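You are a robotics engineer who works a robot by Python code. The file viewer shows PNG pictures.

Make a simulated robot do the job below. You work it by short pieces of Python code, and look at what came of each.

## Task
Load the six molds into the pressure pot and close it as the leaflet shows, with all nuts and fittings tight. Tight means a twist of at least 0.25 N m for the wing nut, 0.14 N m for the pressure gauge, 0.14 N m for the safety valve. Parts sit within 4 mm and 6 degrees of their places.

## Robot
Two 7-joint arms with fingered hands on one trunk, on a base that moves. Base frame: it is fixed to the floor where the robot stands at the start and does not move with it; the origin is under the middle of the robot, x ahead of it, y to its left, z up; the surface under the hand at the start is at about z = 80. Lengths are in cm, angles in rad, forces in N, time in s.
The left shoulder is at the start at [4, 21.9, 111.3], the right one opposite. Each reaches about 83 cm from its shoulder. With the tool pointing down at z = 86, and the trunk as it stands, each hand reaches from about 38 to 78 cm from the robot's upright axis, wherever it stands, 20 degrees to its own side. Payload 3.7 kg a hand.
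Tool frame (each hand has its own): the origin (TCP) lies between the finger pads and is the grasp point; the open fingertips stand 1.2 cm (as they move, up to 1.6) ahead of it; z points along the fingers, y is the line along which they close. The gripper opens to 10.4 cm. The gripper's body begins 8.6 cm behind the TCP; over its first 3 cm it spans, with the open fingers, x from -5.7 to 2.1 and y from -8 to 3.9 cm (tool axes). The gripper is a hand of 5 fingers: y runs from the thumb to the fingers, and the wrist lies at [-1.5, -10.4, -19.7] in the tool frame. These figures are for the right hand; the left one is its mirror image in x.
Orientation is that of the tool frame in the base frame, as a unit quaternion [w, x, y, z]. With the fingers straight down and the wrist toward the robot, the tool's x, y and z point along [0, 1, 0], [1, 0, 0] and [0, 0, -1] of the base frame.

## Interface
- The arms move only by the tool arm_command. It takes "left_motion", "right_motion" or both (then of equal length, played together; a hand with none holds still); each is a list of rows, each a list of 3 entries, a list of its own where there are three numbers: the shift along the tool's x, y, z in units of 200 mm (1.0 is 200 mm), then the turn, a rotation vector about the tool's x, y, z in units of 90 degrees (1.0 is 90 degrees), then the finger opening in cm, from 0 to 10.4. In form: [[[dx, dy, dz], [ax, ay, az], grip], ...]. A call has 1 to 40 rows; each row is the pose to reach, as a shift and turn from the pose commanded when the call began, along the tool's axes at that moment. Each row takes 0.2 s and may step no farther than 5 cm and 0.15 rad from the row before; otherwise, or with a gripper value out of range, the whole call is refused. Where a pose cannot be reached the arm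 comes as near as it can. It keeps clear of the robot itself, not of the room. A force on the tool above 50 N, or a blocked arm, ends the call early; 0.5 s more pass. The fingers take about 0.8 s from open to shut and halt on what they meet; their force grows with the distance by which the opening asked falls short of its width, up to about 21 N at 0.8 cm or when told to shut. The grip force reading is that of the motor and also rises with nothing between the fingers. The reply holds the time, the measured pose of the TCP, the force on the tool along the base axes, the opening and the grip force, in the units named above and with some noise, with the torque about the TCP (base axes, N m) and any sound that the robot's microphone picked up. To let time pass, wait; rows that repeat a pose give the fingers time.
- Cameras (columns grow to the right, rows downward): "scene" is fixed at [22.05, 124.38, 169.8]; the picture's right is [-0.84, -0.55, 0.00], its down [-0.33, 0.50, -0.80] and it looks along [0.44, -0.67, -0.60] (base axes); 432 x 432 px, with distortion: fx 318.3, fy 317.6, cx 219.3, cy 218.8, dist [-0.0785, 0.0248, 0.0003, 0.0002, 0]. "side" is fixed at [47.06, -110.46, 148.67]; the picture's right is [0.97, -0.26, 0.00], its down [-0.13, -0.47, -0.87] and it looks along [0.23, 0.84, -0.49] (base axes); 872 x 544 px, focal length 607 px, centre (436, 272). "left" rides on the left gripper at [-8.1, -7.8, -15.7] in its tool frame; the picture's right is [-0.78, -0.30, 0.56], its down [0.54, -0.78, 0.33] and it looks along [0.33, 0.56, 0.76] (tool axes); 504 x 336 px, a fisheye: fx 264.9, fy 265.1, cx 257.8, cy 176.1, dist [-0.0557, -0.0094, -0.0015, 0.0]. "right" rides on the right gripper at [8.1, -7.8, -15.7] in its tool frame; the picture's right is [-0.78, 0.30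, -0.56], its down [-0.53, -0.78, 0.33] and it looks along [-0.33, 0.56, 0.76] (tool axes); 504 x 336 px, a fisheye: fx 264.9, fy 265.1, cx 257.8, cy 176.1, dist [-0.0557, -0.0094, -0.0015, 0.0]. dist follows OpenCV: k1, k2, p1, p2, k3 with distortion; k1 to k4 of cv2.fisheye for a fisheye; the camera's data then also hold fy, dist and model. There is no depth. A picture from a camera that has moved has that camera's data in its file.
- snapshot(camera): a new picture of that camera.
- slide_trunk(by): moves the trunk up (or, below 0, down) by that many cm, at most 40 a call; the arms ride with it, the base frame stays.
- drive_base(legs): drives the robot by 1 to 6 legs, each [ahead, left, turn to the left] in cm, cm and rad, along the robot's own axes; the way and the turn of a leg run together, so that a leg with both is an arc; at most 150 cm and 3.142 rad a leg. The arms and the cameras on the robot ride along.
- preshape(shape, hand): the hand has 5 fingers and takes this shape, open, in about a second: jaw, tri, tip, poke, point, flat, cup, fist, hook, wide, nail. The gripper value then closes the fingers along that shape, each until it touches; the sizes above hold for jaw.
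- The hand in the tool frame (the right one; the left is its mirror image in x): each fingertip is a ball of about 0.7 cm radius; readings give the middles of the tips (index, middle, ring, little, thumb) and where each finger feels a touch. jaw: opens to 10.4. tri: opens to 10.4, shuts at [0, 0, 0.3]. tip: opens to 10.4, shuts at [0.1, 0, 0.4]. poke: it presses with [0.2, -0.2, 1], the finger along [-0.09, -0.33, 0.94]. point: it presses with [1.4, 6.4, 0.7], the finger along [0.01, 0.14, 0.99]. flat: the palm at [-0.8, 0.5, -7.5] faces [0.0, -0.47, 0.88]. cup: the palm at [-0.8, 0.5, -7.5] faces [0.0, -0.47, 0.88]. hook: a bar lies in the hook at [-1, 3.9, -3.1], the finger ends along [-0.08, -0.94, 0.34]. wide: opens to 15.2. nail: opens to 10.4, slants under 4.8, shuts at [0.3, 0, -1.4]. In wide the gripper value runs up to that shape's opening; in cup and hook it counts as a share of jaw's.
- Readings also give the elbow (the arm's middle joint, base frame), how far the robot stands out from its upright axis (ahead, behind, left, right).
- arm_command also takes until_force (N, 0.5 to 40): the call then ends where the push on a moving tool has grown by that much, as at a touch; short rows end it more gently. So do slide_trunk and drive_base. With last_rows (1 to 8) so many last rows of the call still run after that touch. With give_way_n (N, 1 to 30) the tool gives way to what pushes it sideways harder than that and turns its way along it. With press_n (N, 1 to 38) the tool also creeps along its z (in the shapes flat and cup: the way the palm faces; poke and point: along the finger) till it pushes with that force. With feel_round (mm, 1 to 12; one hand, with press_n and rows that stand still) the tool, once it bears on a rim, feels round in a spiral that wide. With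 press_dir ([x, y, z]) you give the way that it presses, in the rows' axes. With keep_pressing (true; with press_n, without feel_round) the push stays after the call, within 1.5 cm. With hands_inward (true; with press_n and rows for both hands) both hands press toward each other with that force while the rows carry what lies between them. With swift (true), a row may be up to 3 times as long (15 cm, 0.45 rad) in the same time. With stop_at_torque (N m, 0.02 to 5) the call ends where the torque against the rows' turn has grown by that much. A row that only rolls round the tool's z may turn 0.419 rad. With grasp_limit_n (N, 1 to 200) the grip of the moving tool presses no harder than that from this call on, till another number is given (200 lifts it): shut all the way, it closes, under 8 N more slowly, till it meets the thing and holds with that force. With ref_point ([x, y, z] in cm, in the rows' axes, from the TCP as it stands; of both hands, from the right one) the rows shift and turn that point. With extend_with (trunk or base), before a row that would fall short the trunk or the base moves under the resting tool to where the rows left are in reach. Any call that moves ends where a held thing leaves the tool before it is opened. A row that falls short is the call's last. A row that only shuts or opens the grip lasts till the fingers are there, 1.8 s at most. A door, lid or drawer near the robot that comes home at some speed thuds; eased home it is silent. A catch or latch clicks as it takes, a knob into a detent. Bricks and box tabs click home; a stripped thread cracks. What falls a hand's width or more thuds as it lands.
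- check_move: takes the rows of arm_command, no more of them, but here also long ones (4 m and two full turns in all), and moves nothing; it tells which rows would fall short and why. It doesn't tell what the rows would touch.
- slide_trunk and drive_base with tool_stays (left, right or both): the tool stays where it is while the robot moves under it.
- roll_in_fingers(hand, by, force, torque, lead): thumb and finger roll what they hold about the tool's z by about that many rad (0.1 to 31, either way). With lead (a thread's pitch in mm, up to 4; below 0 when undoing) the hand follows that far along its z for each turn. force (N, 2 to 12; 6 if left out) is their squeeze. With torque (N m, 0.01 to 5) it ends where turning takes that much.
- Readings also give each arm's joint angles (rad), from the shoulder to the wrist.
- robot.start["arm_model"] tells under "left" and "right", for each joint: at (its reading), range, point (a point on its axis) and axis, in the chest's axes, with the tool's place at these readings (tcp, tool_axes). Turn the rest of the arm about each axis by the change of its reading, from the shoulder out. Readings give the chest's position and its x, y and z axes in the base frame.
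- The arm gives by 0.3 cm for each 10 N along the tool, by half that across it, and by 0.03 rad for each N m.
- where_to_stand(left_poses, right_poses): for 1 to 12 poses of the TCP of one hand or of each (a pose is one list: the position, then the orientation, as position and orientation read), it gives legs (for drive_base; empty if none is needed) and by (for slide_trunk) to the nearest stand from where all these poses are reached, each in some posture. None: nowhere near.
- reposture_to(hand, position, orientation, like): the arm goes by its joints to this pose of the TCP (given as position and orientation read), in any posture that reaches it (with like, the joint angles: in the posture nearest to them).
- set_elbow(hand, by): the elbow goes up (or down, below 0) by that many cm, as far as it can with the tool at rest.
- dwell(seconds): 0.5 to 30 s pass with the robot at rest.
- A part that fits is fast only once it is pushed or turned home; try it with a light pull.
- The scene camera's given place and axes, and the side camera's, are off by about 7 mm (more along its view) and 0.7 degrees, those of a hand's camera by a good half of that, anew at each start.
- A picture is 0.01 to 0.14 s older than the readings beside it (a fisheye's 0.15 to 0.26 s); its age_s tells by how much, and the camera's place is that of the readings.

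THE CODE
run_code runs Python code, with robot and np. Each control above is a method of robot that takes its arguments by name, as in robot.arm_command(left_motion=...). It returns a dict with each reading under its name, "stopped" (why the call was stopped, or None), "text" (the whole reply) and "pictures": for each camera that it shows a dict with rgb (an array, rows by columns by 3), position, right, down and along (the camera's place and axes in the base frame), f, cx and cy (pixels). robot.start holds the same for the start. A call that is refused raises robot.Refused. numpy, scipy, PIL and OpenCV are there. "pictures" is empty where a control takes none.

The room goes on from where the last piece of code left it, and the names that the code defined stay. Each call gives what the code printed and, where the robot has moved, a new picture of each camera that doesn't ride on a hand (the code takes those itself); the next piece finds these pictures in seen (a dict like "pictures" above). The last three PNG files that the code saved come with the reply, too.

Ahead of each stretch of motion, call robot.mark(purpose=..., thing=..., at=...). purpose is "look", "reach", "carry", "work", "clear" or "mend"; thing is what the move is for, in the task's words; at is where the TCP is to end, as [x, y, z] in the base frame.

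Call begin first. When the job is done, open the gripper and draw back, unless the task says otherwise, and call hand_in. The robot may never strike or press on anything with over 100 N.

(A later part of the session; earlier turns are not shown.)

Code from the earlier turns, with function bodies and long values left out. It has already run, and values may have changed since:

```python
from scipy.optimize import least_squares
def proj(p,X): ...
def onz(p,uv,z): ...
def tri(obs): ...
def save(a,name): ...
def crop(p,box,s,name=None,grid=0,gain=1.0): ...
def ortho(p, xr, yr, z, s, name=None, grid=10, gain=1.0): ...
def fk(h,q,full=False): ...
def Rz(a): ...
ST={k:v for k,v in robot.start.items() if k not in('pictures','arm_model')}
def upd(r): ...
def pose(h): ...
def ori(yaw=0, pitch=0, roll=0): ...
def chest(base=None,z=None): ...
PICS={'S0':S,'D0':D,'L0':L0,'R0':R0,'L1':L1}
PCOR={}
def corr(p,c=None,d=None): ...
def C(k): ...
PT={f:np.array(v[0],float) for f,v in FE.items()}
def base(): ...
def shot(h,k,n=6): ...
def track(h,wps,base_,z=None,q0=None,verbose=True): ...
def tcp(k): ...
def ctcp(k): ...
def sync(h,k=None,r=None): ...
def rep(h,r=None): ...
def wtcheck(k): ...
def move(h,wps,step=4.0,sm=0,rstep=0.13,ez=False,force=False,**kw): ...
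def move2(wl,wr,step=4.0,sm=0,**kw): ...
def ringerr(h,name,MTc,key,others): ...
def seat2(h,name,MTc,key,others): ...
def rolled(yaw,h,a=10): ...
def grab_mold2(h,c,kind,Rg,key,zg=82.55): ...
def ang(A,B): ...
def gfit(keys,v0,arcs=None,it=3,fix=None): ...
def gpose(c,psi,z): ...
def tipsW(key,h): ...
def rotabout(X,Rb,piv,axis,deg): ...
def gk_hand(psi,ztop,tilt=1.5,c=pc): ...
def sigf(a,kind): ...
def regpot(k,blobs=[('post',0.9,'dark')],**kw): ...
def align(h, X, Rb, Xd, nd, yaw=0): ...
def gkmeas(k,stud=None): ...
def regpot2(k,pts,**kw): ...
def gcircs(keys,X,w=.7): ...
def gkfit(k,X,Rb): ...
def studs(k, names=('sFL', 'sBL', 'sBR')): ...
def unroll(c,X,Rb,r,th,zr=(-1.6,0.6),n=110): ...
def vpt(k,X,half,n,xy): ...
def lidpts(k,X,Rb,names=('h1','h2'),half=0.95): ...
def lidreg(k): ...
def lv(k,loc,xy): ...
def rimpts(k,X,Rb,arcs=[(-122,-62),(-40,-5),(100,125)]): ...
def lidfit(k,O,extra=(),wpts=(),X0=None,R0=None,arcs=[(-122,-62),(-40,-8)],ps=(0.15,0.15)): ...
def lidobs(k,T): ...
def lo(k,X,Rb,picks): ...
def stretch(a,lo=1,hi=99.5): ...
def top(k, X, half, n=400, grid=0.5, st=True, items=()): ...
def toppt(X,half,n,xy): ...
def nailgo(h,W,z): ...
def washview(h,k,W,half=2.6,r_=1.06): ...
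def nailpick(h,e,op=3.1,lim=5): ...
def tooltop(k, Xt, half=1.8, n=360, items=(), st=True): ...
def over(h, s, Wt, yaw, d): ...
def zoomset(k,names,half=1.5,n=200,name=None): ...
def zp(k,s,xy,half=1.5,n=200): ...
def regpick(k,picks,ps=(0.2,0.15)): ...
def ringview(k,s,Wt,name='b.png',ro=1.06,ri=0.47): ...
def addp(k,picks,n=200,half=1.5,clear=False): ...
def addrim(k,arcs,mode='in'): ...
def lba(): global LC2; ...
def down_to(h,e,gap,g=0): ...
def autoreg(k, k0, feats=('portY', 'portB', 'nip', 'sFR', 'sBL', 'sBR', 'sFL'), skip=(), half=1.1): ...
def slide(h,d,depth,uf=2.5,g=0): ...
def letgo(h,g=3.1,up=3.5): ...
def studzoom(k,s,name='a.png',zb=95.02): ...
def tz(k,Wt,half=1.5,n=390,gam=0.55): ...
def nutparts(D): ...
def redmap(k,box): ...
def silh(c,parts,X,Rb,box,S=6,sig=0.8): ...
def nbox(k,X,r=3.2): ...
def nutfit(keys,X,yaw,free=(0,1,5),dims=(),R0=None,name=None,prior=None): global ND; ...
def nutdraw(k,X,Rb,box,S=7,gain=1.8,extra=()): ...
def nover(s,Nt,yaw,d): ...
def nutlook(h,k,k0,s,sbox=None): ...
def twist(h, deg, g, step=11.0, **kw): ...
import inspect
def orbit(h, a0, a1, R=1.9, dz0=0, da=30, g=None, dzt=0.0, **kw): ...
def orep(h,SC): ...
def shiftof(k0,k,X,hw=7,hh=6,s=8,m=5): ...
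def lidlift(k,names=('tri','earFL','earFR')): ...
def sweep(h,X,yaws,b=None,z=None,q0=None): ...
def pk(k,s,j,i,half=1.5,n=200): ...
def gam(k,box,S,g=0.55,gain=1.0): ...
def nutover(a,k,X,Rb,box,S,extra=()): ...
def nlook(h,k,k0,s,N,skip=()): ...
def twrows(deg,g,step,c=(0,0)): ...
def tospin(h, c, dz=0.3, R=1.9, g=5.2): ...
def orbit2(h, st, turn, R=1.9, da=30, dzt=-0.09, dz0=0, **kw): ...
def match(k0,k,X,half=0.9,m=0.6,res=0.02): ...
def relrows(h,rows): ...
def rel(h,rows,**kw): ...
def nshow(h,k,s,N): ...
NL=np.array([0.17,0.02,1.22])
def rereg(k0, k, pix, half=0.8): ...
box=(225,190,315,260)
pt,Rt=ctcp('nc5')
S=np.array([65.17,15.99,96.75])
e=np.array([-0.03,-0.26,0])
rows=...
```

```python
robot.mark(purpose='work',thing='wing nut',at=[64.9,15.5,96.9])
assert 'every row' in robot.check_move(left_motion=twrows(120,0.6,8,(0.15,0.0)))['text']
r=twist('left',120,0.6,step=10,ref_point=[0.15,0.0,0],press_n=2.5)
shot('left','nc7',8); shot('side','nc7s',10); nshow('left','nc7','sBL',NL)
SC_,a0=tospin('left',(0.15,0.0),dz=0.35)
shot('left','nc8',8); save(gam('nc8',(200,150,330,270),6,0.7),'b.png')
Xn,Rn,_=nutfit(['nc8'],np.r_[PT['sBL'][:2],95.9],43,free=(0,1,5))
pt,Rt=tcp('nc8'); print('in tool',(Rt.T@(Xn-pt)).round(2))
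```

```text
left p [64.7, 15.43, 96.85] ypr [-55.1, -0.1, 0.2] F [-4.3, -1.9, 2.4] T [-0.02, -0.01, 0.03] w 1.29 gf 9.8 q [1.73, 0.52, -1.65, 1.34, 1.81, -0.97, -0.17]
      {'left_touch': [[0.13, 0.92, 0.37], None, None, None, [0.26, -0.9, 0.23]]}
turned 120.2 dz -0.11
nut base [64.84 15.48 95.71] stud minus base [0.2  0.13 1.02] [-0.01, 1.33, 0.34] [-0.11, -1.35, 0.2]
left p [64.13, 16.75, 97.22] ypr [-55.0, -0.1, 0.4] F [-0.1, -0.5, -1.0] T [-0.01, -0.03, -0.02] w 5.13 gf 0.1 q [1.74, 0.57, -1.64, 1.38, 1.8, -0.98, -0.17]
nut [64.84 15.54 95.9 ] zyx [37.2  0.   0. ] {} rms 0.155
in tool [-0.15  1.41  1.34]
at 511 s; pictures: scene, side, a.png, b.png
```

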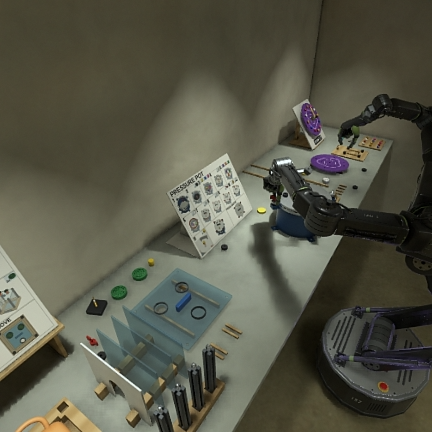

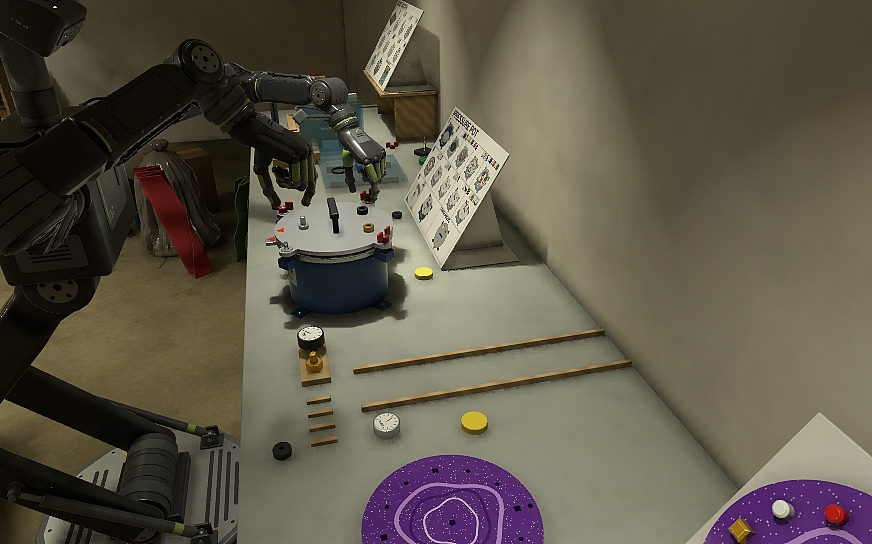

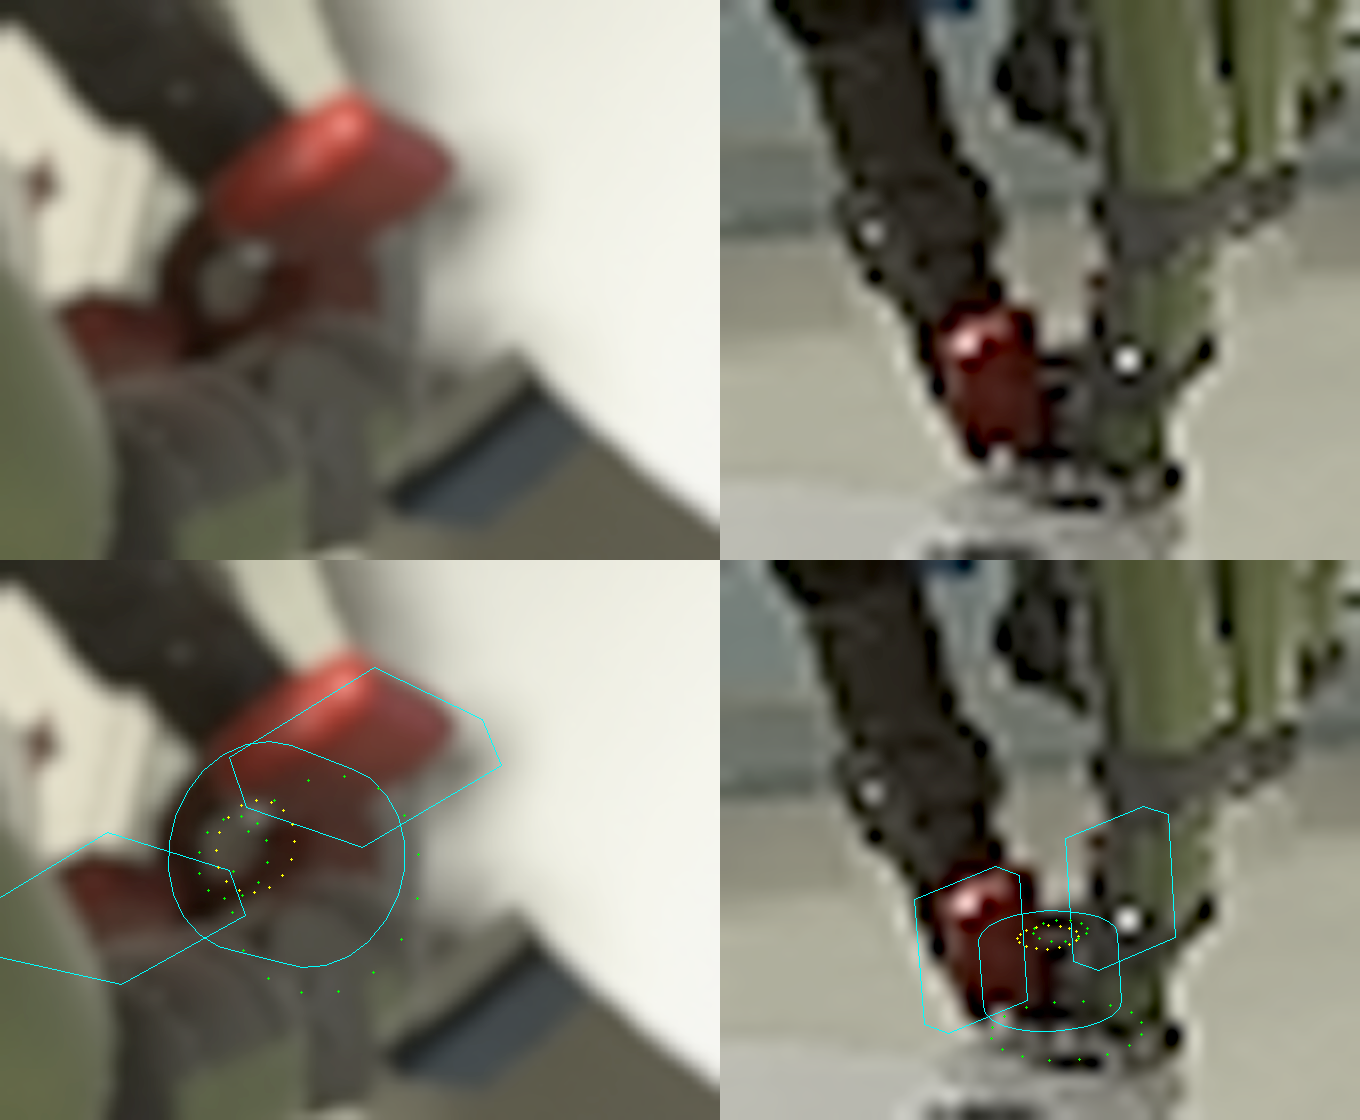

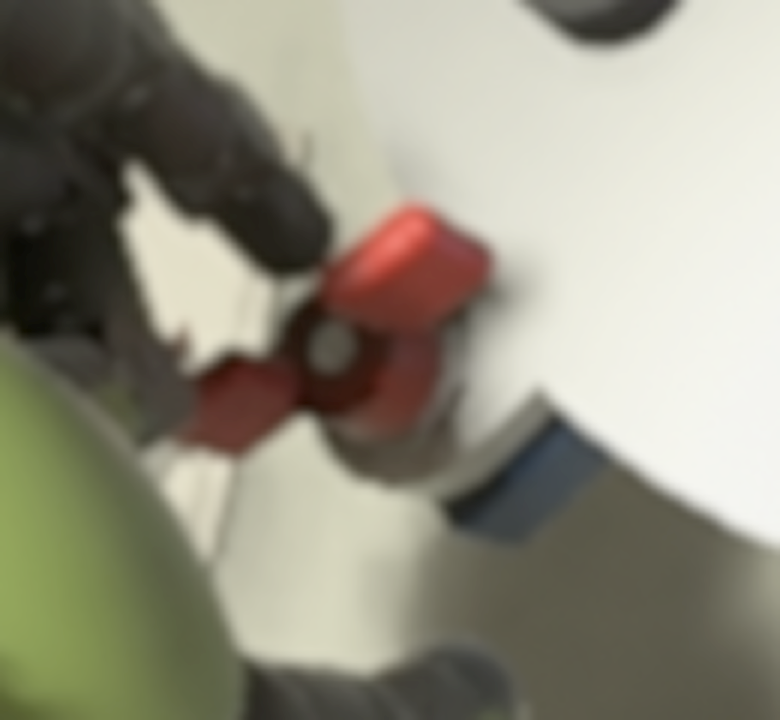

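```python
S=onz(C('nc8'),np.array([200+331/6-0.5,150+347/6-0.5]),96.75).ravel(); st=Rt.T@(S-pt); print('stud in tool',st.round(2))
SCc=orbit2('left',st+[-0.05,-0.08,0],1140,until_force=7.5,dz0=0.0)
shot('left','nc9',8); shot('side','nc9s',12); lidlift('nc9s',('tri','earFR','nip'))
u=proj(C('nc9'),PT['sBL']); crop(PICS['nc9'],(int(u[0])-50,int(u[1])-50,int(u[0])+50,int(u[1])+50),7,'a.png',gain=1.3)
crop(PICS['nc9s'],(255,180,405,275),7,'b.png',gain=1.3)
```

```text
stud in tool [-0.04  1.5   0.49]
start angle -55 radius 1.83
left p [63.59, 16.52, 96.97] ypr [-54.4, 0.2, 0.5] F [4.1, 0.0, 0.0] T [-0.04, -0.01, 0.09] w 5.33 gf 0.1 q [1.74, 0.58, -1.65, 1.43, 1.77, -0.96, -0.13]
     stopped in row 38 (left hand): the force on the tool changed by as much as was asked; the commanded pose now lies on the row's line, as far along as the tool go {'left_touch': [[-0.08, 3.34, 0.41], None, None, None, None]}
stopped in row 38 (left hand): the force
clock 526.5 angle -73.2 R 1.79 Ft 3.9 tips [0.01, 3.43, 0.33]
nc9s {'tri': (0.15, -0.0, 0.97), 'earFR': (0.07, -0.0, 0.9), 'nip': (0.15, -0.0, 0.93)}
at 527 s; pictures: scene, side, a.png, b.png
```

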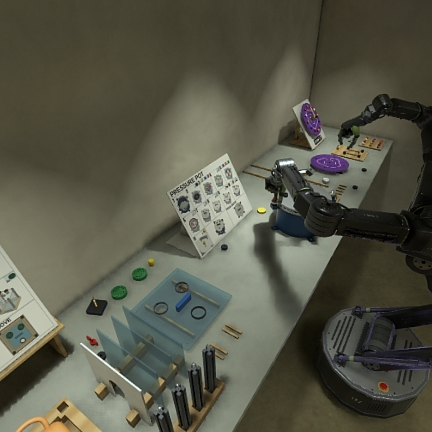

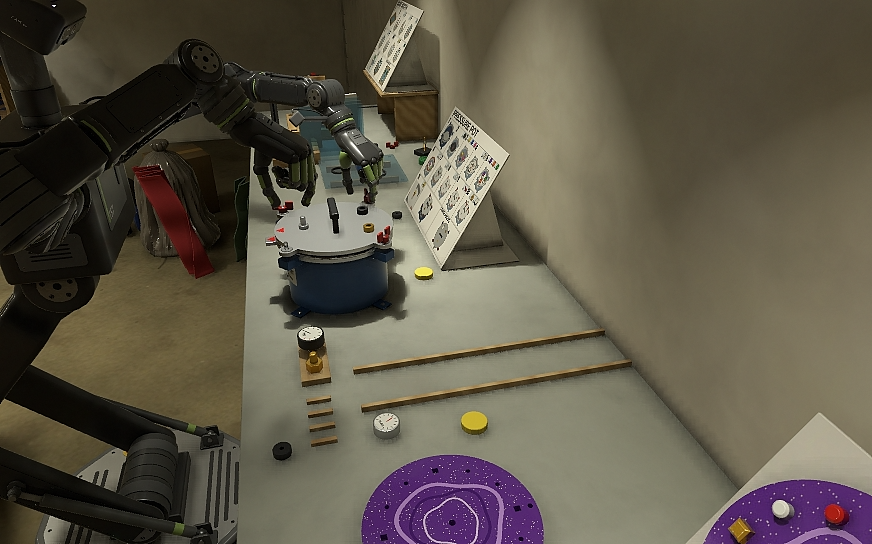

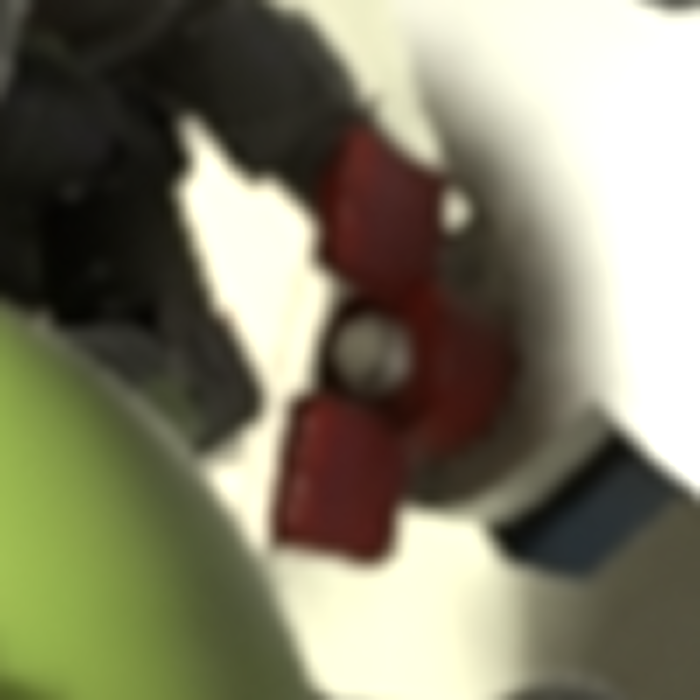

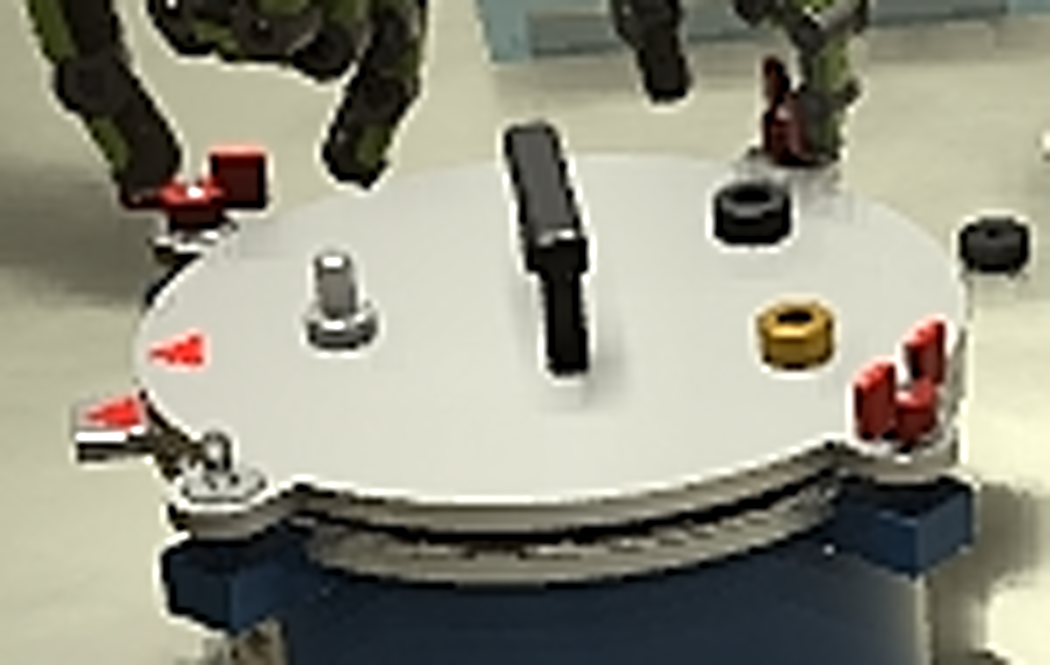

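```python
shot('scene','d0c',16); shot('side','d0s',16)
crop(PICS['d0c'],(50,240,250,432),6,'a.png',grid=20,gain=1.2)
crop(PICS['d0s'],(255,70,455,190),6,'b.png',grid=20,gain=1.2)
print(onz(C('d0c'),np.array([93,340.]),80.8),onz(C('d0c'),np.array([151,262.]),81))
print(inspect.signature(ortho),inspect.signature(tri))
```

```text
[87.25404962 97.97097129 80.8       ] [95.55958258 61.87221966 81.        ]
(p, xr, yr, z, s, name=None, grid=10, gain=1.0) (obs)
at 527 s; pictures: a.png, b.png
```

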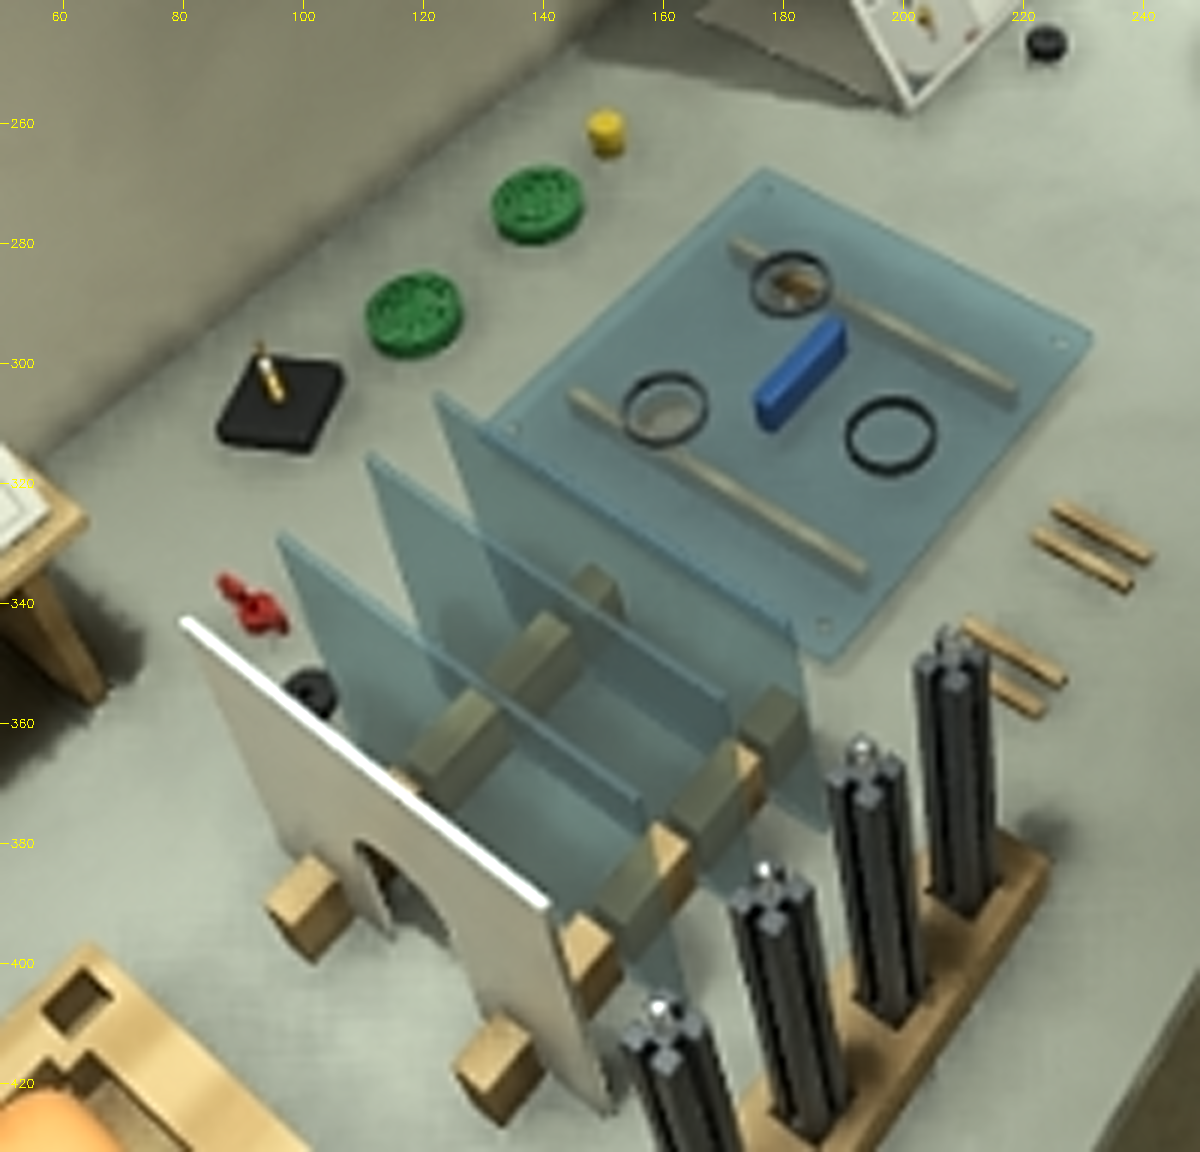

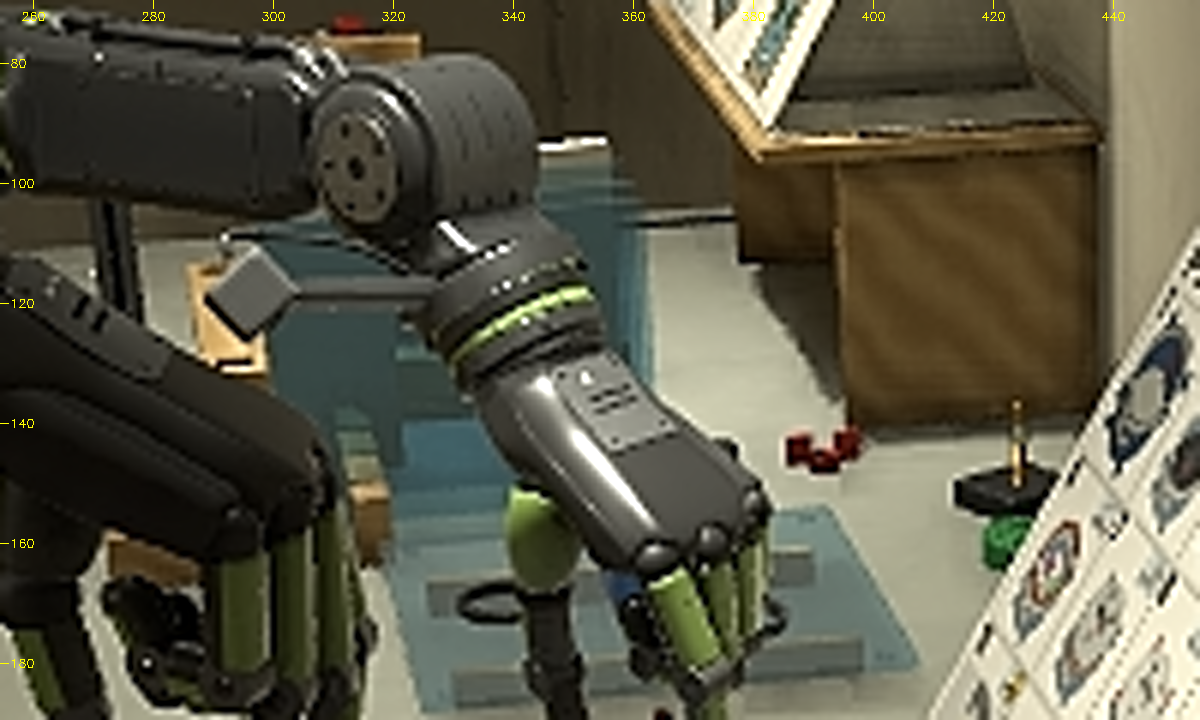

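```python
crop(PICS['nb10s'],(255,70,455,190),6,'b.png',grid=20,gain=1.2)
XD,RD_,_=nutfit(['d0c','d0s'],[87.2,98,79.9],0,free=(0,1,5),name='c.png')
```

```text
nut [87.13 98.33 79.9 ] zyx [2.4 0.  0. ] {} rms 0.116
at 527 s; pictures: b.png, c.png
```

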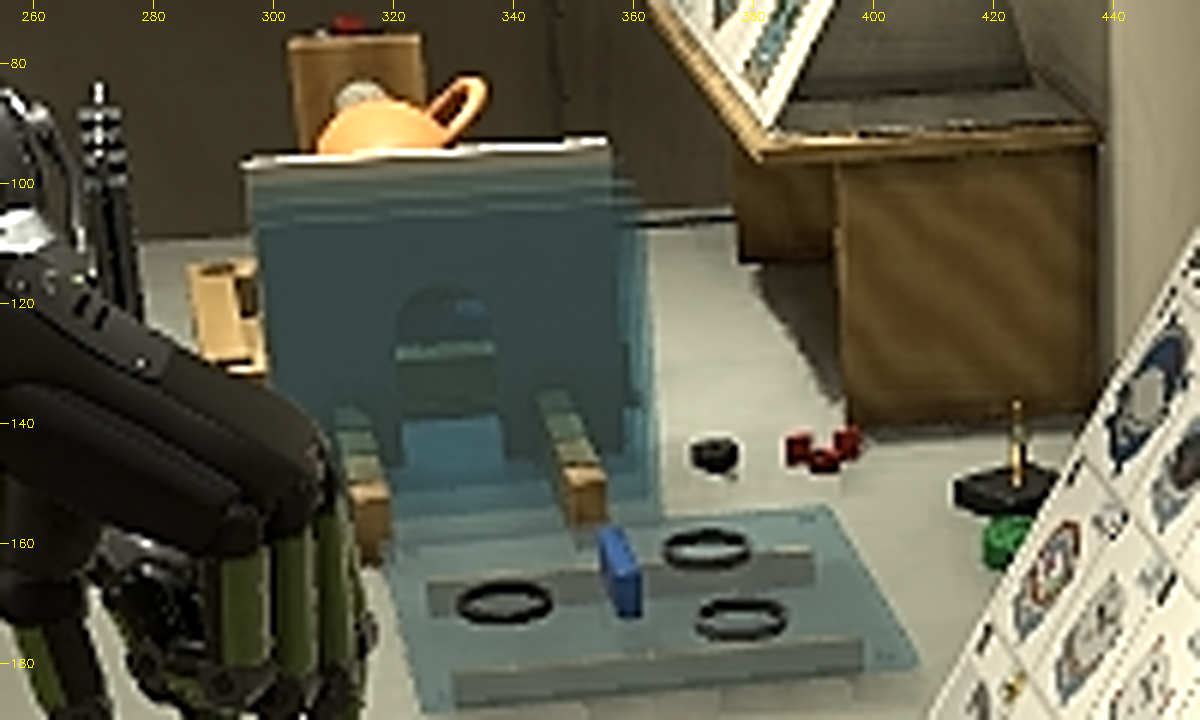

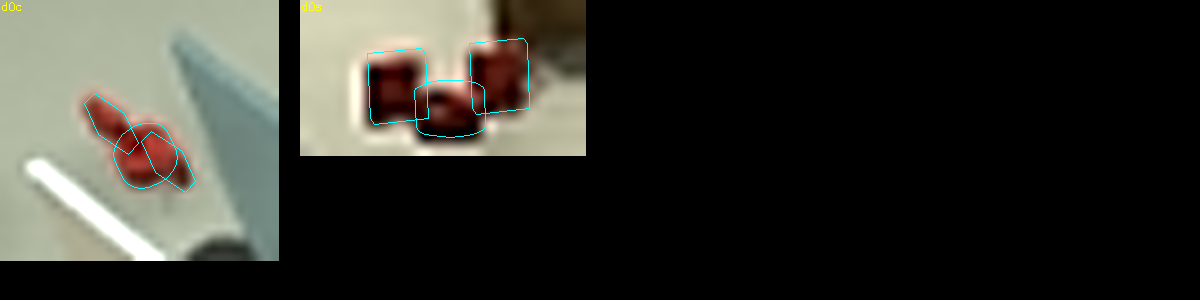

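```python
cs,cd=C('d0c'),C('nb10s')
sc_=lambda x,y:np.array([50+x/6-.5,240+y/6-.5]); sd_=lambda x,y:np.array([255+x/6-.5,70+y/6-.5])
for n,a,b in [('white far',(185,620),(607,141)),('white near',(545,905),(243,163)),('p3 far',(280,537),(625,170)),('p2 far',(370,455),(635,186)),('p1 far',(438,395),(643,205)),('p1 near',(790,622),(258,228)),('post1',(952,632),(100,150)),('post4',(660,1005),(98,86)),('knob',(310,688),(715,450)),('pin tip',(260,343),(1017,400)),('shelf corner',(88,512),(757,148)),('shelf leg',(98,705),(848,425))]:
    X,e=tri([(cs,sc_(*a)),(cd,sd_(*b))]); print(n,X.round(1),e)
print('base corners',[onz(cs,sc_(*a),81.3).round(1) for a in ((218,428),(310,443),(345,368),(255,355))])
print('greens',[onz(cs,sc_(*a),81.2).round(1) for a in ((537,200),(414,308))])
print('plate',[onz(cs,sc_(*a),81.5).round(1) for a in ((765,170),(1093,335),(825,662),(478,432))])
print('cap',onz(cs,sc_(605,123),82.2).round(2),onz(cs,sc_(609,147),79.9).round(2))
print('leaflet',onz(cs,sc_(910,108),79.9).round(1),onz(cs,sc_(698,12),79.9).round(1))
```

```text
white far [ 76.4 105.3  98.2] [array([0.3, 0.3]), array([ 0.3, -0.2])]
white near [ 55.6 105.6  98.2] [array([0.3, 0.3]), array([ 0.2, -0.1])]
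p3 far [ 76.6 100.2  97.7] [array([0.3, 0.3]), array([ 0.3, -0.2])]
p2 far [76.4 95.1 98. ] [array([0.3, 0.3]), array([ 0.2, -0.2])]
p1 far [76.2 91.  98. ] [array([0.4, 0.4]), array([ 0.4, -0.3])]
p1 near [55.4 91.4 98. ] [array([0.2, 0.1]), array([ 0.1, -0.1])]
post1 [ 47.7  90.5 102.8] [array([0.1, 0.1]), array([ 0.1, -0. ])]
post4 [ 48.1 107.  102.6] [array([0.1, 0.1]), array([ 0.1, -0. ])]
knob [80.9 99.9 81.1] [array([0.4, 0.4]), array([ 0.4, -0.3])]
pin tip [96.5 88.5 86.1] [array([0.1, 0.1]), array([ 0.1, -0.1])]
shelf corner [ 85.  104.1  97.6] [array([0.3, 0.3]), array([ 0.2, -0.3])]
shelf leg [ 90.2 106.3  79.8] [array([0.2, 0.2]), array([ 0.1, -0.1])]
base corners [array([97.9, 92. , 81.3]), array([92.7, 89.8, 81.3]), array([95.1, 85. , 81.3]), array([100.4,  87.3,  81.3])]
greens [array([95.2, 68.9, 81.2]), array([95.2, 79.5, 81.2])]
plate [array([84.4, 59.2, 81.5]), array([59.7, 59.6, 81.5]), array([60.2, 84.8, 81.5]), array([85.1, 84.1, 81.5])]
cap [95.56 62.01 82.2 ] [95.69 61.96 79.9 ]
leaflet [81.  48.2 79.9] [99.7 48.1 79.9]
at 527 s; pictures: none, as the robot has not moved
```

```python
XD=np.array([87.15,98.2,79.9])
OBS={'rack':([55.3,90.5,80],[76.7,106,98.4]),'posts':([46,88.5,80],[50,109,103.5]),'shelf':([84.7,103.8,96],[105,150,99]),'leaf2':([86,104.5,98],[105,150,125]),'leg':([90,106,80],[105,108,97]),'pin':([96,88,80],[97,89,86.3]),'wall':([105.2,-200,0],[120,200,200])}
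def bd(P,b): return np.linalg.norm(np.maximum(np.maximum(np.array(b[0])-P,P-np.array(b[1])),0),axis=-1)
def clear(h,q,b,z=None,obs=OBS):
    c,Rc=chest(b,z); T,Rt,pts,ax=fk(h,q,True); W=lambda v:Rc@v+c; sh,el,wr,T=W(pts[1]),W(pts[3]),W(pts[5]),W(T); Rt=Rc@Rt; s=1 if h=='right' else -1
    seg=lambda a,b_:a+np.linspace(0,1,15)[:,None]*(b_-a)
    parts={'upper':(seg(sh,el),7),'fore':(seg(el,wr),5.5),'hand':(seg(wr,T+Rt@[-1.7*s,-1.5,-8]),4.7),'cam':((T+Rt@[8.1*s,-7.8,-15.7])[None],2.5),'knuck':(seg(T+Rt@[0.8*s,3,-8],T+Rt@[-4.5*s,2.5,-7]),1.5)}
    o={}
    for n,(P,r_) in parts.items():
        d={m:float(bd(P,bx).min()-r_) for m,bx in obs.items()}; m=min(d,key=d.get); o[n]=(m,round(d[m],1))
    return o
for b in ([22,55,0],[26,55,0],[26,48,0],[26,62,0],[28,55,0]):
  for yw in (75,88):
    b=np.array(b,float); off=np.r_[b[:2]-base()[:2],0]
    res=track('left',[(pose('left')[0]+off+[0,0,12],ori(-20)),(np.array([84,92,104.]),ori(yw-15)),(XD+[0,0,12],ori(yw)),(XD+[0,0,1.3],ori(yw))],b,verbose=False)
    q,e,el,wr=res[-1]; print(b[:2],yw,'err',[round(r_[1],1) for r_ in res],q.round(2).tolist(),el.round(),clear('left',q,b))
```

```text
[22. 55.] 75 err [np.float64(0.0), np.float64(0.0), np.float64(0.0), np.float64(0.0)] [1.53, 0.47, -2.06, 0.63, 1.29, -1.23, 1.64] [ 55.  90. 109.] {'upper': ('posts', -0.9), 'fore': ('rack', -0.8), 'hand': ('rack', 2.0), 'cam': ('pin', 8.5), 'knuck': ('leg', 3.8)}
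[22. 55.] 88 err [np.float64(0.0), np.float64(0.0), np.float64(0.0), np.float64(0.2)] [1.43, 0.24, -2.03, 0.13, 1.38, -1.31, 1.57] [ 57.  83. 106.] {'upper': ('posts', 0.7), 'fore': ('rack', 0.2), 'hand': ('rack', 3.7), 'cam': ('wall', 7.9), 'knuck': ('leg', 3.8)}
[26. 55.] 75 err [np.float64(0.0), np.float64(0.0), np.float64(0.0), np.float64(0.0)] [1.62, 0.64, -2.1, 1.0, 1.21, -1.28, 1.84] [ 56.  94. 112.] {'upper': ('posts', 1.0), 'fore': ('rack', -0.6), 'hand': ('rack', 2.0), 'cam': ('pin', 8.5), 'knuck': ('leg', 3.8)}
[26. 55.] 88 err [np.float64(0.0), np.float64(0.0), np.float64(0.0), np.float64(0.0)] [1.59, 0.54, -2.1, 0.83, 1.31, -1.38, 1.93] [ 58.  92. 111.] {'upper': ('posts', 0.4), 'fore': ('rack', 0.1), 'hand': ('rack', 3.9), 'cam': ('wall', 7.7), 'knuck': ('leg', 3.7)}
[26. 48.] 75 err [np.float64(0.0), np.float64(0.0), np.float64(0.0), np.float64(0.0)] [1.58, 0.7, -2.07, 0.84, 1.23, -1.18, 1.65] [ 55.  89. 111.] {'upper': ('posts', 0.7), 'fore': ('rack', -0.6), 'hand': ('rack', 2.0), 'cam': ('pin', 8.5), 'knuck': ('leg', 3.8)}
[26. 48.] 88 err [np.float64(0.0), np.float64(0.0), np.float64(0.0), np.float64(0.0)] [1.53, 0.58, -2.07, 0.63, 1.31, -1.29, 1.74] [ 57.  86. 109.] {'upper': ('posts', 1.6), 'fore': ('rack', 0.4), 'hand': ('rack', 3.9), 'cam': ('wall', 7.7), 'knuck': ('leg', 3.7)}
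[26. 62.] 75 err [np.float64(0.0), np.float64(0.0), np.float64(0.0), np.float64(0.0)] [1.64, 0.54, -2.12, 1.08, 1.24, -1.35, 1.98] [ 58.  99. 112.] {'upper': ('posts', 1.3), 'fore': ('rack', -0.5), 'hand': ('rack', 2.0), 'cam': ('pin', 8.5), 'knuck': ('leg', 3.8)}
[26. 62.] 88 err [np.float64(0.0), np.float64(0.0), np.float64(0.0), np.float64(0.0)] [1.61, 0.45, -2.12, 0.91, 1.34, -1.45, 2.07] [ 59.  96. 111.] {'upper': ('posts', 0.8), 'fore': ('rack', 0.1), 'hand': ('rack', 3.9), 'cam': ('wall', 7.7), 'knuck': ('leg', 3.7)}
[28. 55.] 75 err [np.float64(0.0), np.float64(0.0), np.float64(0.0), np.float64(0.0)] [1.65, 0.71, -2.12, 1.14, 1.18, -1.3, 1.9] [ 57.  96. 112.] {'upper': ('posts', 1.4), 'fore': ('rack', -0.5), 'hand': ('rack', 2.0), 'cam': ('pin', 8.5), 'knuck': ('leg', 3.8)}
[28. 55.] 88 err [np.float64(0.0), np.float64(0.0), np.float64(0.0), np.float64(0.0)] [1.62, 0.62, -2.12, 0.99, 1.28, -1.4, 2.01] [ 59.  94. 112.] {'upper': ('posts', 1.1), 'fore': ('rack', 0.3), 'hand': ('rack', 3.9), 'cam': ('wall', 7.7), 'knuck': ('leg', 3.7)}
at 527 s; pictures: none, as the robot has not moved
```

```python
out=[]
for b in ([27,40,0],[27,45,0],[29,42,0],[26,45,-0.35],[26,38,-0.35],[26,35,-0.5],[26,45,-0.5],[26,52,-0.5]):
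 for z in (111,120):
  for yw in (92,):
    b=np.array(b,float); 
    res=track('left',[(np.r_[b[:2],0]+Rz(np.degrees(b[2]))@[55,15,110],ori(-20+np.degrees(b[2]))),(np.array([80,82,104.]),ori(yw-25)),(XD+[0,0,12],ori(yw)),(XD+[0,0,1.3],ori(yw))],b,z,verbose=False)
    q,e,el,wr=res[-1]; c=clear('left',q,b,z); print(b,z,yw,'err',[round(float(r_[1]),1) for r_ in res],q.round(2).tolist(),el.round(),{k:v for k,v in c.items() if k in('upper','fore','hand')})
```

```text
[27. 40.  0.] 111 92 err [0.0, 0.0, 0.0, 0.5] [1.41, 0.49, -1.92, 0.13, 1.32, -1.2, 1.42] [ 59.  75. 106.] {'upper': ('posts', 9.2), 'fore': ('rack', 1.9), 'hand': ('rack', 3.6)}
[27. 40.  0.] 120 92 err [0.0, 0.0, 0.3, 2.3] [1.24, 0.48, -1.81, 0.13, 1.23, -1.06, 1.52] [ 58.  75. 110.] {'upper': ('posts', 10.3), 'fore': ('rack', 2.1), 'hand': ('rack', 2.1)}
[27. 45.  0.] 111 92 err [0.0, 0.0, 0.0, 0.0] [1.5, 0.59, -2.01, 0.54, 1.29, -1.31, 1.7] [ 58.  83. 108.] {'upper': ('posts', 3.2), 'fore': ('rack', 0.8), 'hand': ('rack', 4.1)}
[27. 45.  0.] 120 92 err [0.0, 0.0, 0.0, 0.8] [1.25, 0.4, -1.84, 0.13, 1.23, -1.13, 1.58] [ 59.  78. 110.] {'upper': ('posts', 8.5), 'fore': ('rack', 2.0), 'hand': ('rack', 3.4)}
[29. 42.  0.] 111 92 err [0.0, 0.0, 0.0, 0.0] [1.52, 0.7, -2.01, 0.64, 1.26, -1.29, 1.7] [ 58.  83. 109.] {'upper': ('posts', 4.0), 'fore': ('rack', 1.0), 'hand': ('rack', 4.1)}
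[29. 42.  0.] 120 92 err [0.0, 0.0, 0.0, 0.2] [1.24, 0.46, -1.82, 0.14, 1.24, -1.11, 1.54] [ 60.  76. 110.] {'upper': ('posts', 10.2), 'fore': ('rack', 2.4), 'hand': ('rack', 3.9)}
[26.   45.   -0.35] 111 92 err [0.0, 0.0, 0.0, 0.0] [1.49, 0.51, -2.13, 0.37, 1.44, -1.26, 1.62] [ 58.  81. 108.] {'upper': ('posts', 4.7), 'fore': ('rack', 1.2), 'hand': ('rack', 4.1)}
[26.   45.   -0.35] 120 92 err [0.0, 0.0, 0.0, 1.4] [1.26, 0.4, -1.99, 0.13, 1.38, -1.12, 1.59] [ 58.  77. 110.] {'upper': ('posts', 8.3), 'fore': ('rack', 1.9), 'hand': ('rack', 2.8)}
[26.   38.   -0.35] 111 92 err [0.0, 0.0, 1.2, 1.9] [1.42, 0.52, -2.05, 0.13, 1.45, -1.16, 1.4] [ 58.  74. 106.] {'upper': ('posts', 9.8), 'fore': ('rack', 1.8), 'hand': ('rack', 2.5)}
[26.   38.   -0.35] 120 92 err [0.0, 0.0, 1.7, 3.7] [1.25, 0.51, -1.92, 0.13, 1.34, -1.02, 1.51] [ 57.  74. 110.] {'upper': ('posts', 10.9), 'fore': ('rack', 1.9), 'hand': ('rack', 0.8)}
[26.  35.  -0.5] 111 92 err [0.0, 0.0, 2.3, 3.0] [1.41, 0.56, -2.06, 0.13, 1.47, -1.11, 1.37] [ 57.  72. 106.] {'upper': ('posts', 11.1), 'fore': ('rack', 1.9), 'hand': ('rack', 1.4)}
[26.  35.  -0.5] 120 92 err [0.0, 0.0, 2.8, 4.8] [1.25, 0.55, -1.97, 0.13, 1.4, -0.97, 1.48] [ 56.  72. 111.] {'upper': ('posts', 12.3), 'fore': ('rack', 1.9), 'hand': ('rack', -0.2)}
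[26.  45.  -0.5] 111 92 err [0.0, 0.0, 0.0, 0.0] [1.5, 0.51, -2.17, 0.39, 1.48, -1.26, 1.63] [ 58.  81. 108.] {'upper': ('posts', 4.7), 'fore': ('rack', 1.2), 'hand': ('rack', 4.1)}
[26.  45.  -0.5] 120 92 err [0.0, 0.0, 0.0, 1.4] [1.26, 0.4, -2.04, 0.13, 1.43, -1.11, 1.59] [ 58.  77. 110.] {'upper': ('posts', 8.3), 'fore': ('rack', 1.9), 'hand': ('rack', 2.9)}
[26.  52.  -0.5] 111 92 err [0.0, 0.0, 0.0, 0.0] [1.61, 0.52, -2.26, 0.71, 1.47, -1.33, 1.89] [ 58.  88. 111.] {'upper': ('posts', 1.6), 'fore': ('rack', 0.7), 'hand': ('rack', 4.1)}
[26.  52.  -0.5] 120 92 err [0.0, 0.0, 0.0, 0.0] [1.33, 0.38, -2.11, 0.34, 1.42, -1.21, 1.79] [ 59.  84. 112.] {'upper': ('posts', 5.3), 'fore': ('rack', 1.5), 'hand': ('rack', 4.1)}
at 527 s; pictures: none, as the robot has not moved
```

```python
for b in ([27,46,0],[26,45,-20],[26,38,-20],[26,32,-30],[26,40,-30],[26,48,-30]):
 for z in (111,121):
  for yw in (92,105):
    b=np.array(b,float); 
    res=track('left',[(np.r_[b[:2],0]+Rz(b[2])@[55,15,z],ori(-20+b[2])),(np.array([80,82,104.]),ori(yw-25)),(XD+[0,0,12],ori(yw)),(XD+[0,0,1.3],ori(yw))],b,z,verbose=False)
    q,e,el,wr=res[-1]; c=clear('left',q,b,z); print(b,z,yw,'err',[round(float(r_[1]),1) for r_ in res],q.round(2).tolist(),el.round(),{k:v for k,v in c.items() if k in('upper','fore','hand')})
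print(ST['stands out'],ST['trunk travel left (down, up)'])
```

```text
[27. 46.  0.] 111 92 err [0.0, 0.0, 0.0, 0.0] [1.52, 0.6, -2.03, 0.59, 1.29, -1.32, 1.74] [ 58.  84. 109.] {'upper': ('posts', 2.6), 'fore': ('rack', 0.7), 'hand': ('rack', 4.1)}
[27. 46.  0.] 111 105 err [0.0, 0.0, 0.0, 0.5] [1.42, 0.38, -2.0, 0.13, 1.38, -1.4, 1.69] [ 60.  78. 106.] {'upper': ('posts', 6.7), 'fore': ('rack', 2.1), 'hand': ('rack', 4.0)}
[27. 46.  0.] 121 92 err [0.0, 0.0, 0.0, 0.8] [1.24, 0.39, -1.94, 0.13, 1.33, -1.12, 1.61] [ 59.  78. 111.] {'upper': ('posts', 8.4), 'fore': ('rack', 2.0), 'hand': ('rack', 3.4)}
[27. 46.  0.] 121 105 err [0.0, 0.0, 0.4, 2.5] [1.25, 0.37, -1.97, 0.13, 1.37, -1.24, 1.79] [ 59.  78. 111.] {'upper': ('posts', 8.8), 'fore': ('rack', 2.7), 'hand': ('rack', 2.3)}
[ 26.  45. -20.] 111 92 err [0.0, 0.0, 0.0, 0.0] [1.79, 1.2, -2.35, 1.02, 1.29, -1.28, 1.9] [ 59.  87. 113.] {'upper': ('posts', 4.6), 'fore': ('rack', 1.2), 'hand': ('rack', 4.1)}
[ 26.  45. -20.] 111 105 err [0.0, 0.0, 0.0, 0.0] [1.75, 1.07, -2.45, 0.84, 1.51, -1.33, 2.0] [ 62.  84. 113.] {'upper': ('posts', 6.7), 'fore': ('rack', 2.5), 'hand': ('rack', 4.5)}
[ 26.  45. -20.] 121 92 err [0.0, 0.0, 0.0, 0.0] [1.34, 1.08, -2.11, 0.79, 1.33, -1.1, 1.93] [ 61.  84. 116.] {'upper': ('posts', 10.1), 'fore': ('rack', 2.4), 'hand': ('rack', 4.1)}
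[ 26.  45. -20.] 121 105 err [0.0, 0.0, 0.0, 0.0] [1.26, 0.95, -2.04, 0.53, 1.45, -1.22, 1.95] [ 63.  81. 114.] {'upper': ('posts', 10.7), 'fore': ('rack', 3.5), 'hand': ('rack', 4.5)}
[ 26.  38. -20.] 111 92 err [0.0, 0.0, 0.0, 0.0] [1.54, 1.21, -2.05, 0.72, 1.27, -1.21, 1.64] [ 59.  80. 110.] {'upper': ('posts', 6.8), 'fore': ('rack', 1.7), 'hand': ('rack', 4.1)}
[ 26.  38. -20.] 111 105 err [0.0, 0.0, 0.0, 0.0] [1.52, 1.02, -2.33, 0.41, 1.64, -1.25, 1.68] [ 63.  76. 109.] {'upper': ('rack', 10.9), 'fore': ('rack', 3.4), 'hand': ('rack', 4.5)}
[ 26.  38. -20.] 121 92 err [0.0, 0.0, 0.0, 0.0] [1.11, 0.94, -1.94, 0.24, 1.53, -0.99, 1.51] [ 62.  74. 112.] {'upper': ('posts', 13.4), 'fore': ('rack', 3.0), 'hand': ('rack', 4.1)}
[ 26.  38. -20.] 121 105 err [0.0, 0.0, 0.0, 1.6] [1.1, 0.88, -1.88, 0.13, 1.51, -1.12, 1.64] [ 63.  73. 111.] {'upper': ('posts', 14.7), 'fore': ('rack', 4.1), 'hand': ('rack', 3.2)}
[ 26.  32. -30.] 111 92 err [0.0, 0.0, 0.0, 0.0] [1.19, 1.36, -1.75, 0.35, 1.42, -1.06, 1.32] [ 62.  72. 108.] {'upper': ('rack', 14.0), 'fore': ('rack', 3.0), 'hand': ('rack', 4.1)}
[ 26.  32. -30.] 111 105 err [0.0, 0.0, 0.5, 1.2] [1.04, 1.22, -0.97, 0.13, 0.8, -1.22, 1.39] [ 65.  69. 106.] {'upper': ('rack', 16.0), 'fore': ('rack', 4.6), 'hand': ('rack', 3.6)}
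[ 26.  32. -30.] 121 92 err [0.0, 0.0, 0.0, 1.8] [0.82, 1.16, -1.88, 0.13, 1.88, -0.86, 1.31] [ 63.  69. 111.] {'upper': ('posts', 18.0), 'fore': ('rack', 3.3), 'hand': ('rack', 2.8)}
[ 26.  32. -30.] 121 105 err [0.0, 0.0, 1.1, 3.2] [0.86, 1.15, -1.88, 0.13, 1.81, -0.99, 1.53] [ 64.  68. 111.] {'upper': ('posts', 18.7), 'fore': ('rack', 4.6), 'hand': ('rack', 2.1)}
[ 26.  40. -30.] 111 92 err [0.0, 0.0, 0.0, 0.0] [0.79, 1.54, -1.17, 0.96, 1.09, -1.29, 1.72] [ 58.  83. 110.] {'upper': ('posts', 4.6), 'fore': ('rack', 1.1), 'hand': ('rack', 4.1)}
[ 26.  40. -30.] 111 105 err [0.0, 7.6, 0.0, 0.0] [1.02, 1.43, -1.33, 0.78, 1.09, -1.42, 1.81] [ 61.  81. 108.] {'upper': ('rack', 6.5), 'fore': ('rack', 1.9), 'hand': ('rack', 4.5)}
[ 26.  40. -30.] 121 92 err [0.0, 0.0, 0.0, 0.0] [1.31, 1.3, -2.32, 0.7, 1.58, -0.91, 1.79] [ 63.  79. 117.] {'upper': ('posts', 14.5), 'fore': ('rack', 3.3), 'hand': ('rack', 4.1)}
[ 26.  40. -30.] 121 105 err [0.0, 0.0, 0.0, 0.0] [1.08, 1.17, -2.04, 0.41, 1.67, -1.09, 1.78] [ 65.  76. 114.] {'upper': ('rack', 14.2), 'fore': ('rack', 4.5), 'hand': ('rack', 4.5)}
[ 26.  48. -30.] 111 92 err [0.0, 6.0, 0.0, 0.0] [0.88, 1.54, -1.21, 1.24, 1.04, -1.45, 1.94] [ 58.  91. 110.] {'upper': ('posts', 1.5), 'fore': ('rack', 0.1), 'hand': ('rack', 4.1)}
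[ 26.  48. -30.] 111 105 err [0.0, 6.8, 0.0, 0.0] [2.02, 1.4, -2.54, 1.1, 1.3, -1.44, 2.11] [ 61.  89. 112.] {'upper': ('posts', 4.9), 'fore': ('rack', 1.8), 'hand': ('rack', 4.5)}
[ 26.  48. -30.] 121 92 err [0.0, 0.0, 0.0, 0.0] [1.5, 1.34, -2.33, 1.04, 1.31, -1.08, 2.1] [ 63.  87. 119.] {'upper': ('posts', 11.9), 'fore': ('rack', 2.8), 'hand': ('rack', 4.1)}
[ 26.  48. -30.] 121 105 err [0.0, 2.8, 0.0, 0.0] [1.52, 1.21, -2.5, 0.88, 1.59, -1.12, 2.16] [ 65.  84. 119.] {'upper': ('posts', 13.4), 'fore': ('rack', 4.4), 'hand': ('rack', 4.5)}
[63.9, 37.4, 44.5, 57.2] [-35.0, 12.2]
at 527 s; pictures: none, as the robot has not moved
```

```python
robot.mark(purpose='clear',thing='wing nut',at=[62,21,107])
p,R0=pose('left')
r=move('left',[(p+[0.6,0,0.5],None,None,1.0),(p+[0.8,0,3.2],None,None,2.7),([62,22,107],ori(-25),3.0)],sm=1,ez=True)
shot('left','d1',8); shot('side','d1s',12)
robot.mark(purpose='reach',thing='wing nut',at=[87.1,98.2,84.5])
b0=base(); print(b0)
# one leg with a turn is an arc: aim it so that it ends at the stand
def driveto(x,y,hd,**kw):
    b=base(); dh=np.radians(hd)-b[2]; d=Rz(-np.degrees(b[2]))@np.array([x-b[0],y-b[1],0])
    if abs(dh)>0.02:
        d=Rz(-np.degrees(dh/2))@d*(dh/2/np.sin(dh/2))
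    else: dh=0.0
    r=upd(robot.drive_base(legs=[[float(d[0]),float(d[1]),float(dh)]],**kw)); sync('left',r=r); sync('right',r=r)
    print('base',ST['robot x, y, heading'],'chest',ST['chest position']); rep('left'); rep('right',r); return r
r=driveto(25,40,-20)
```

```text
left p [61.96, 21.85, 106.82] ypr [-25.5, -0.4, -0.1] F [-0.1, -0.3, -0.2] T [0.03, 0.01, -0.01] w 2.73 gf 0.0 q [2.01, 0.68, -1.71, 1.58, 1.61, -1.14, 0.51]
[ 6.04e+00  9.07e+00 -9.00e-03]
base [24.97, 39.5, -0.34] chest [25.18, 39.35, 111.26]
left p [82.05, 33.01, 106.81] ypr [-44.7, -0.3, -0.1] F [-0.3, -0.5, -0.4] T [0.0, -0.01, -0.02] w 2.9 gf 0.1 q [2.0, 0.68, -1.71, 1.58, 1.61, -1.14, 0.51]
right p [55.06, -1.85, 111.97] ypr [-29.1, 0.1, -0.1] F [0.4, -0.1, 0.2] T [0.0, 0.02, -0.02] w 2.9 gf 0.1 q [2.56, 1.13, -1.99, 2.07, -1.55, 1.49, -2.11]
at 532 s; pictures: scene, side
```

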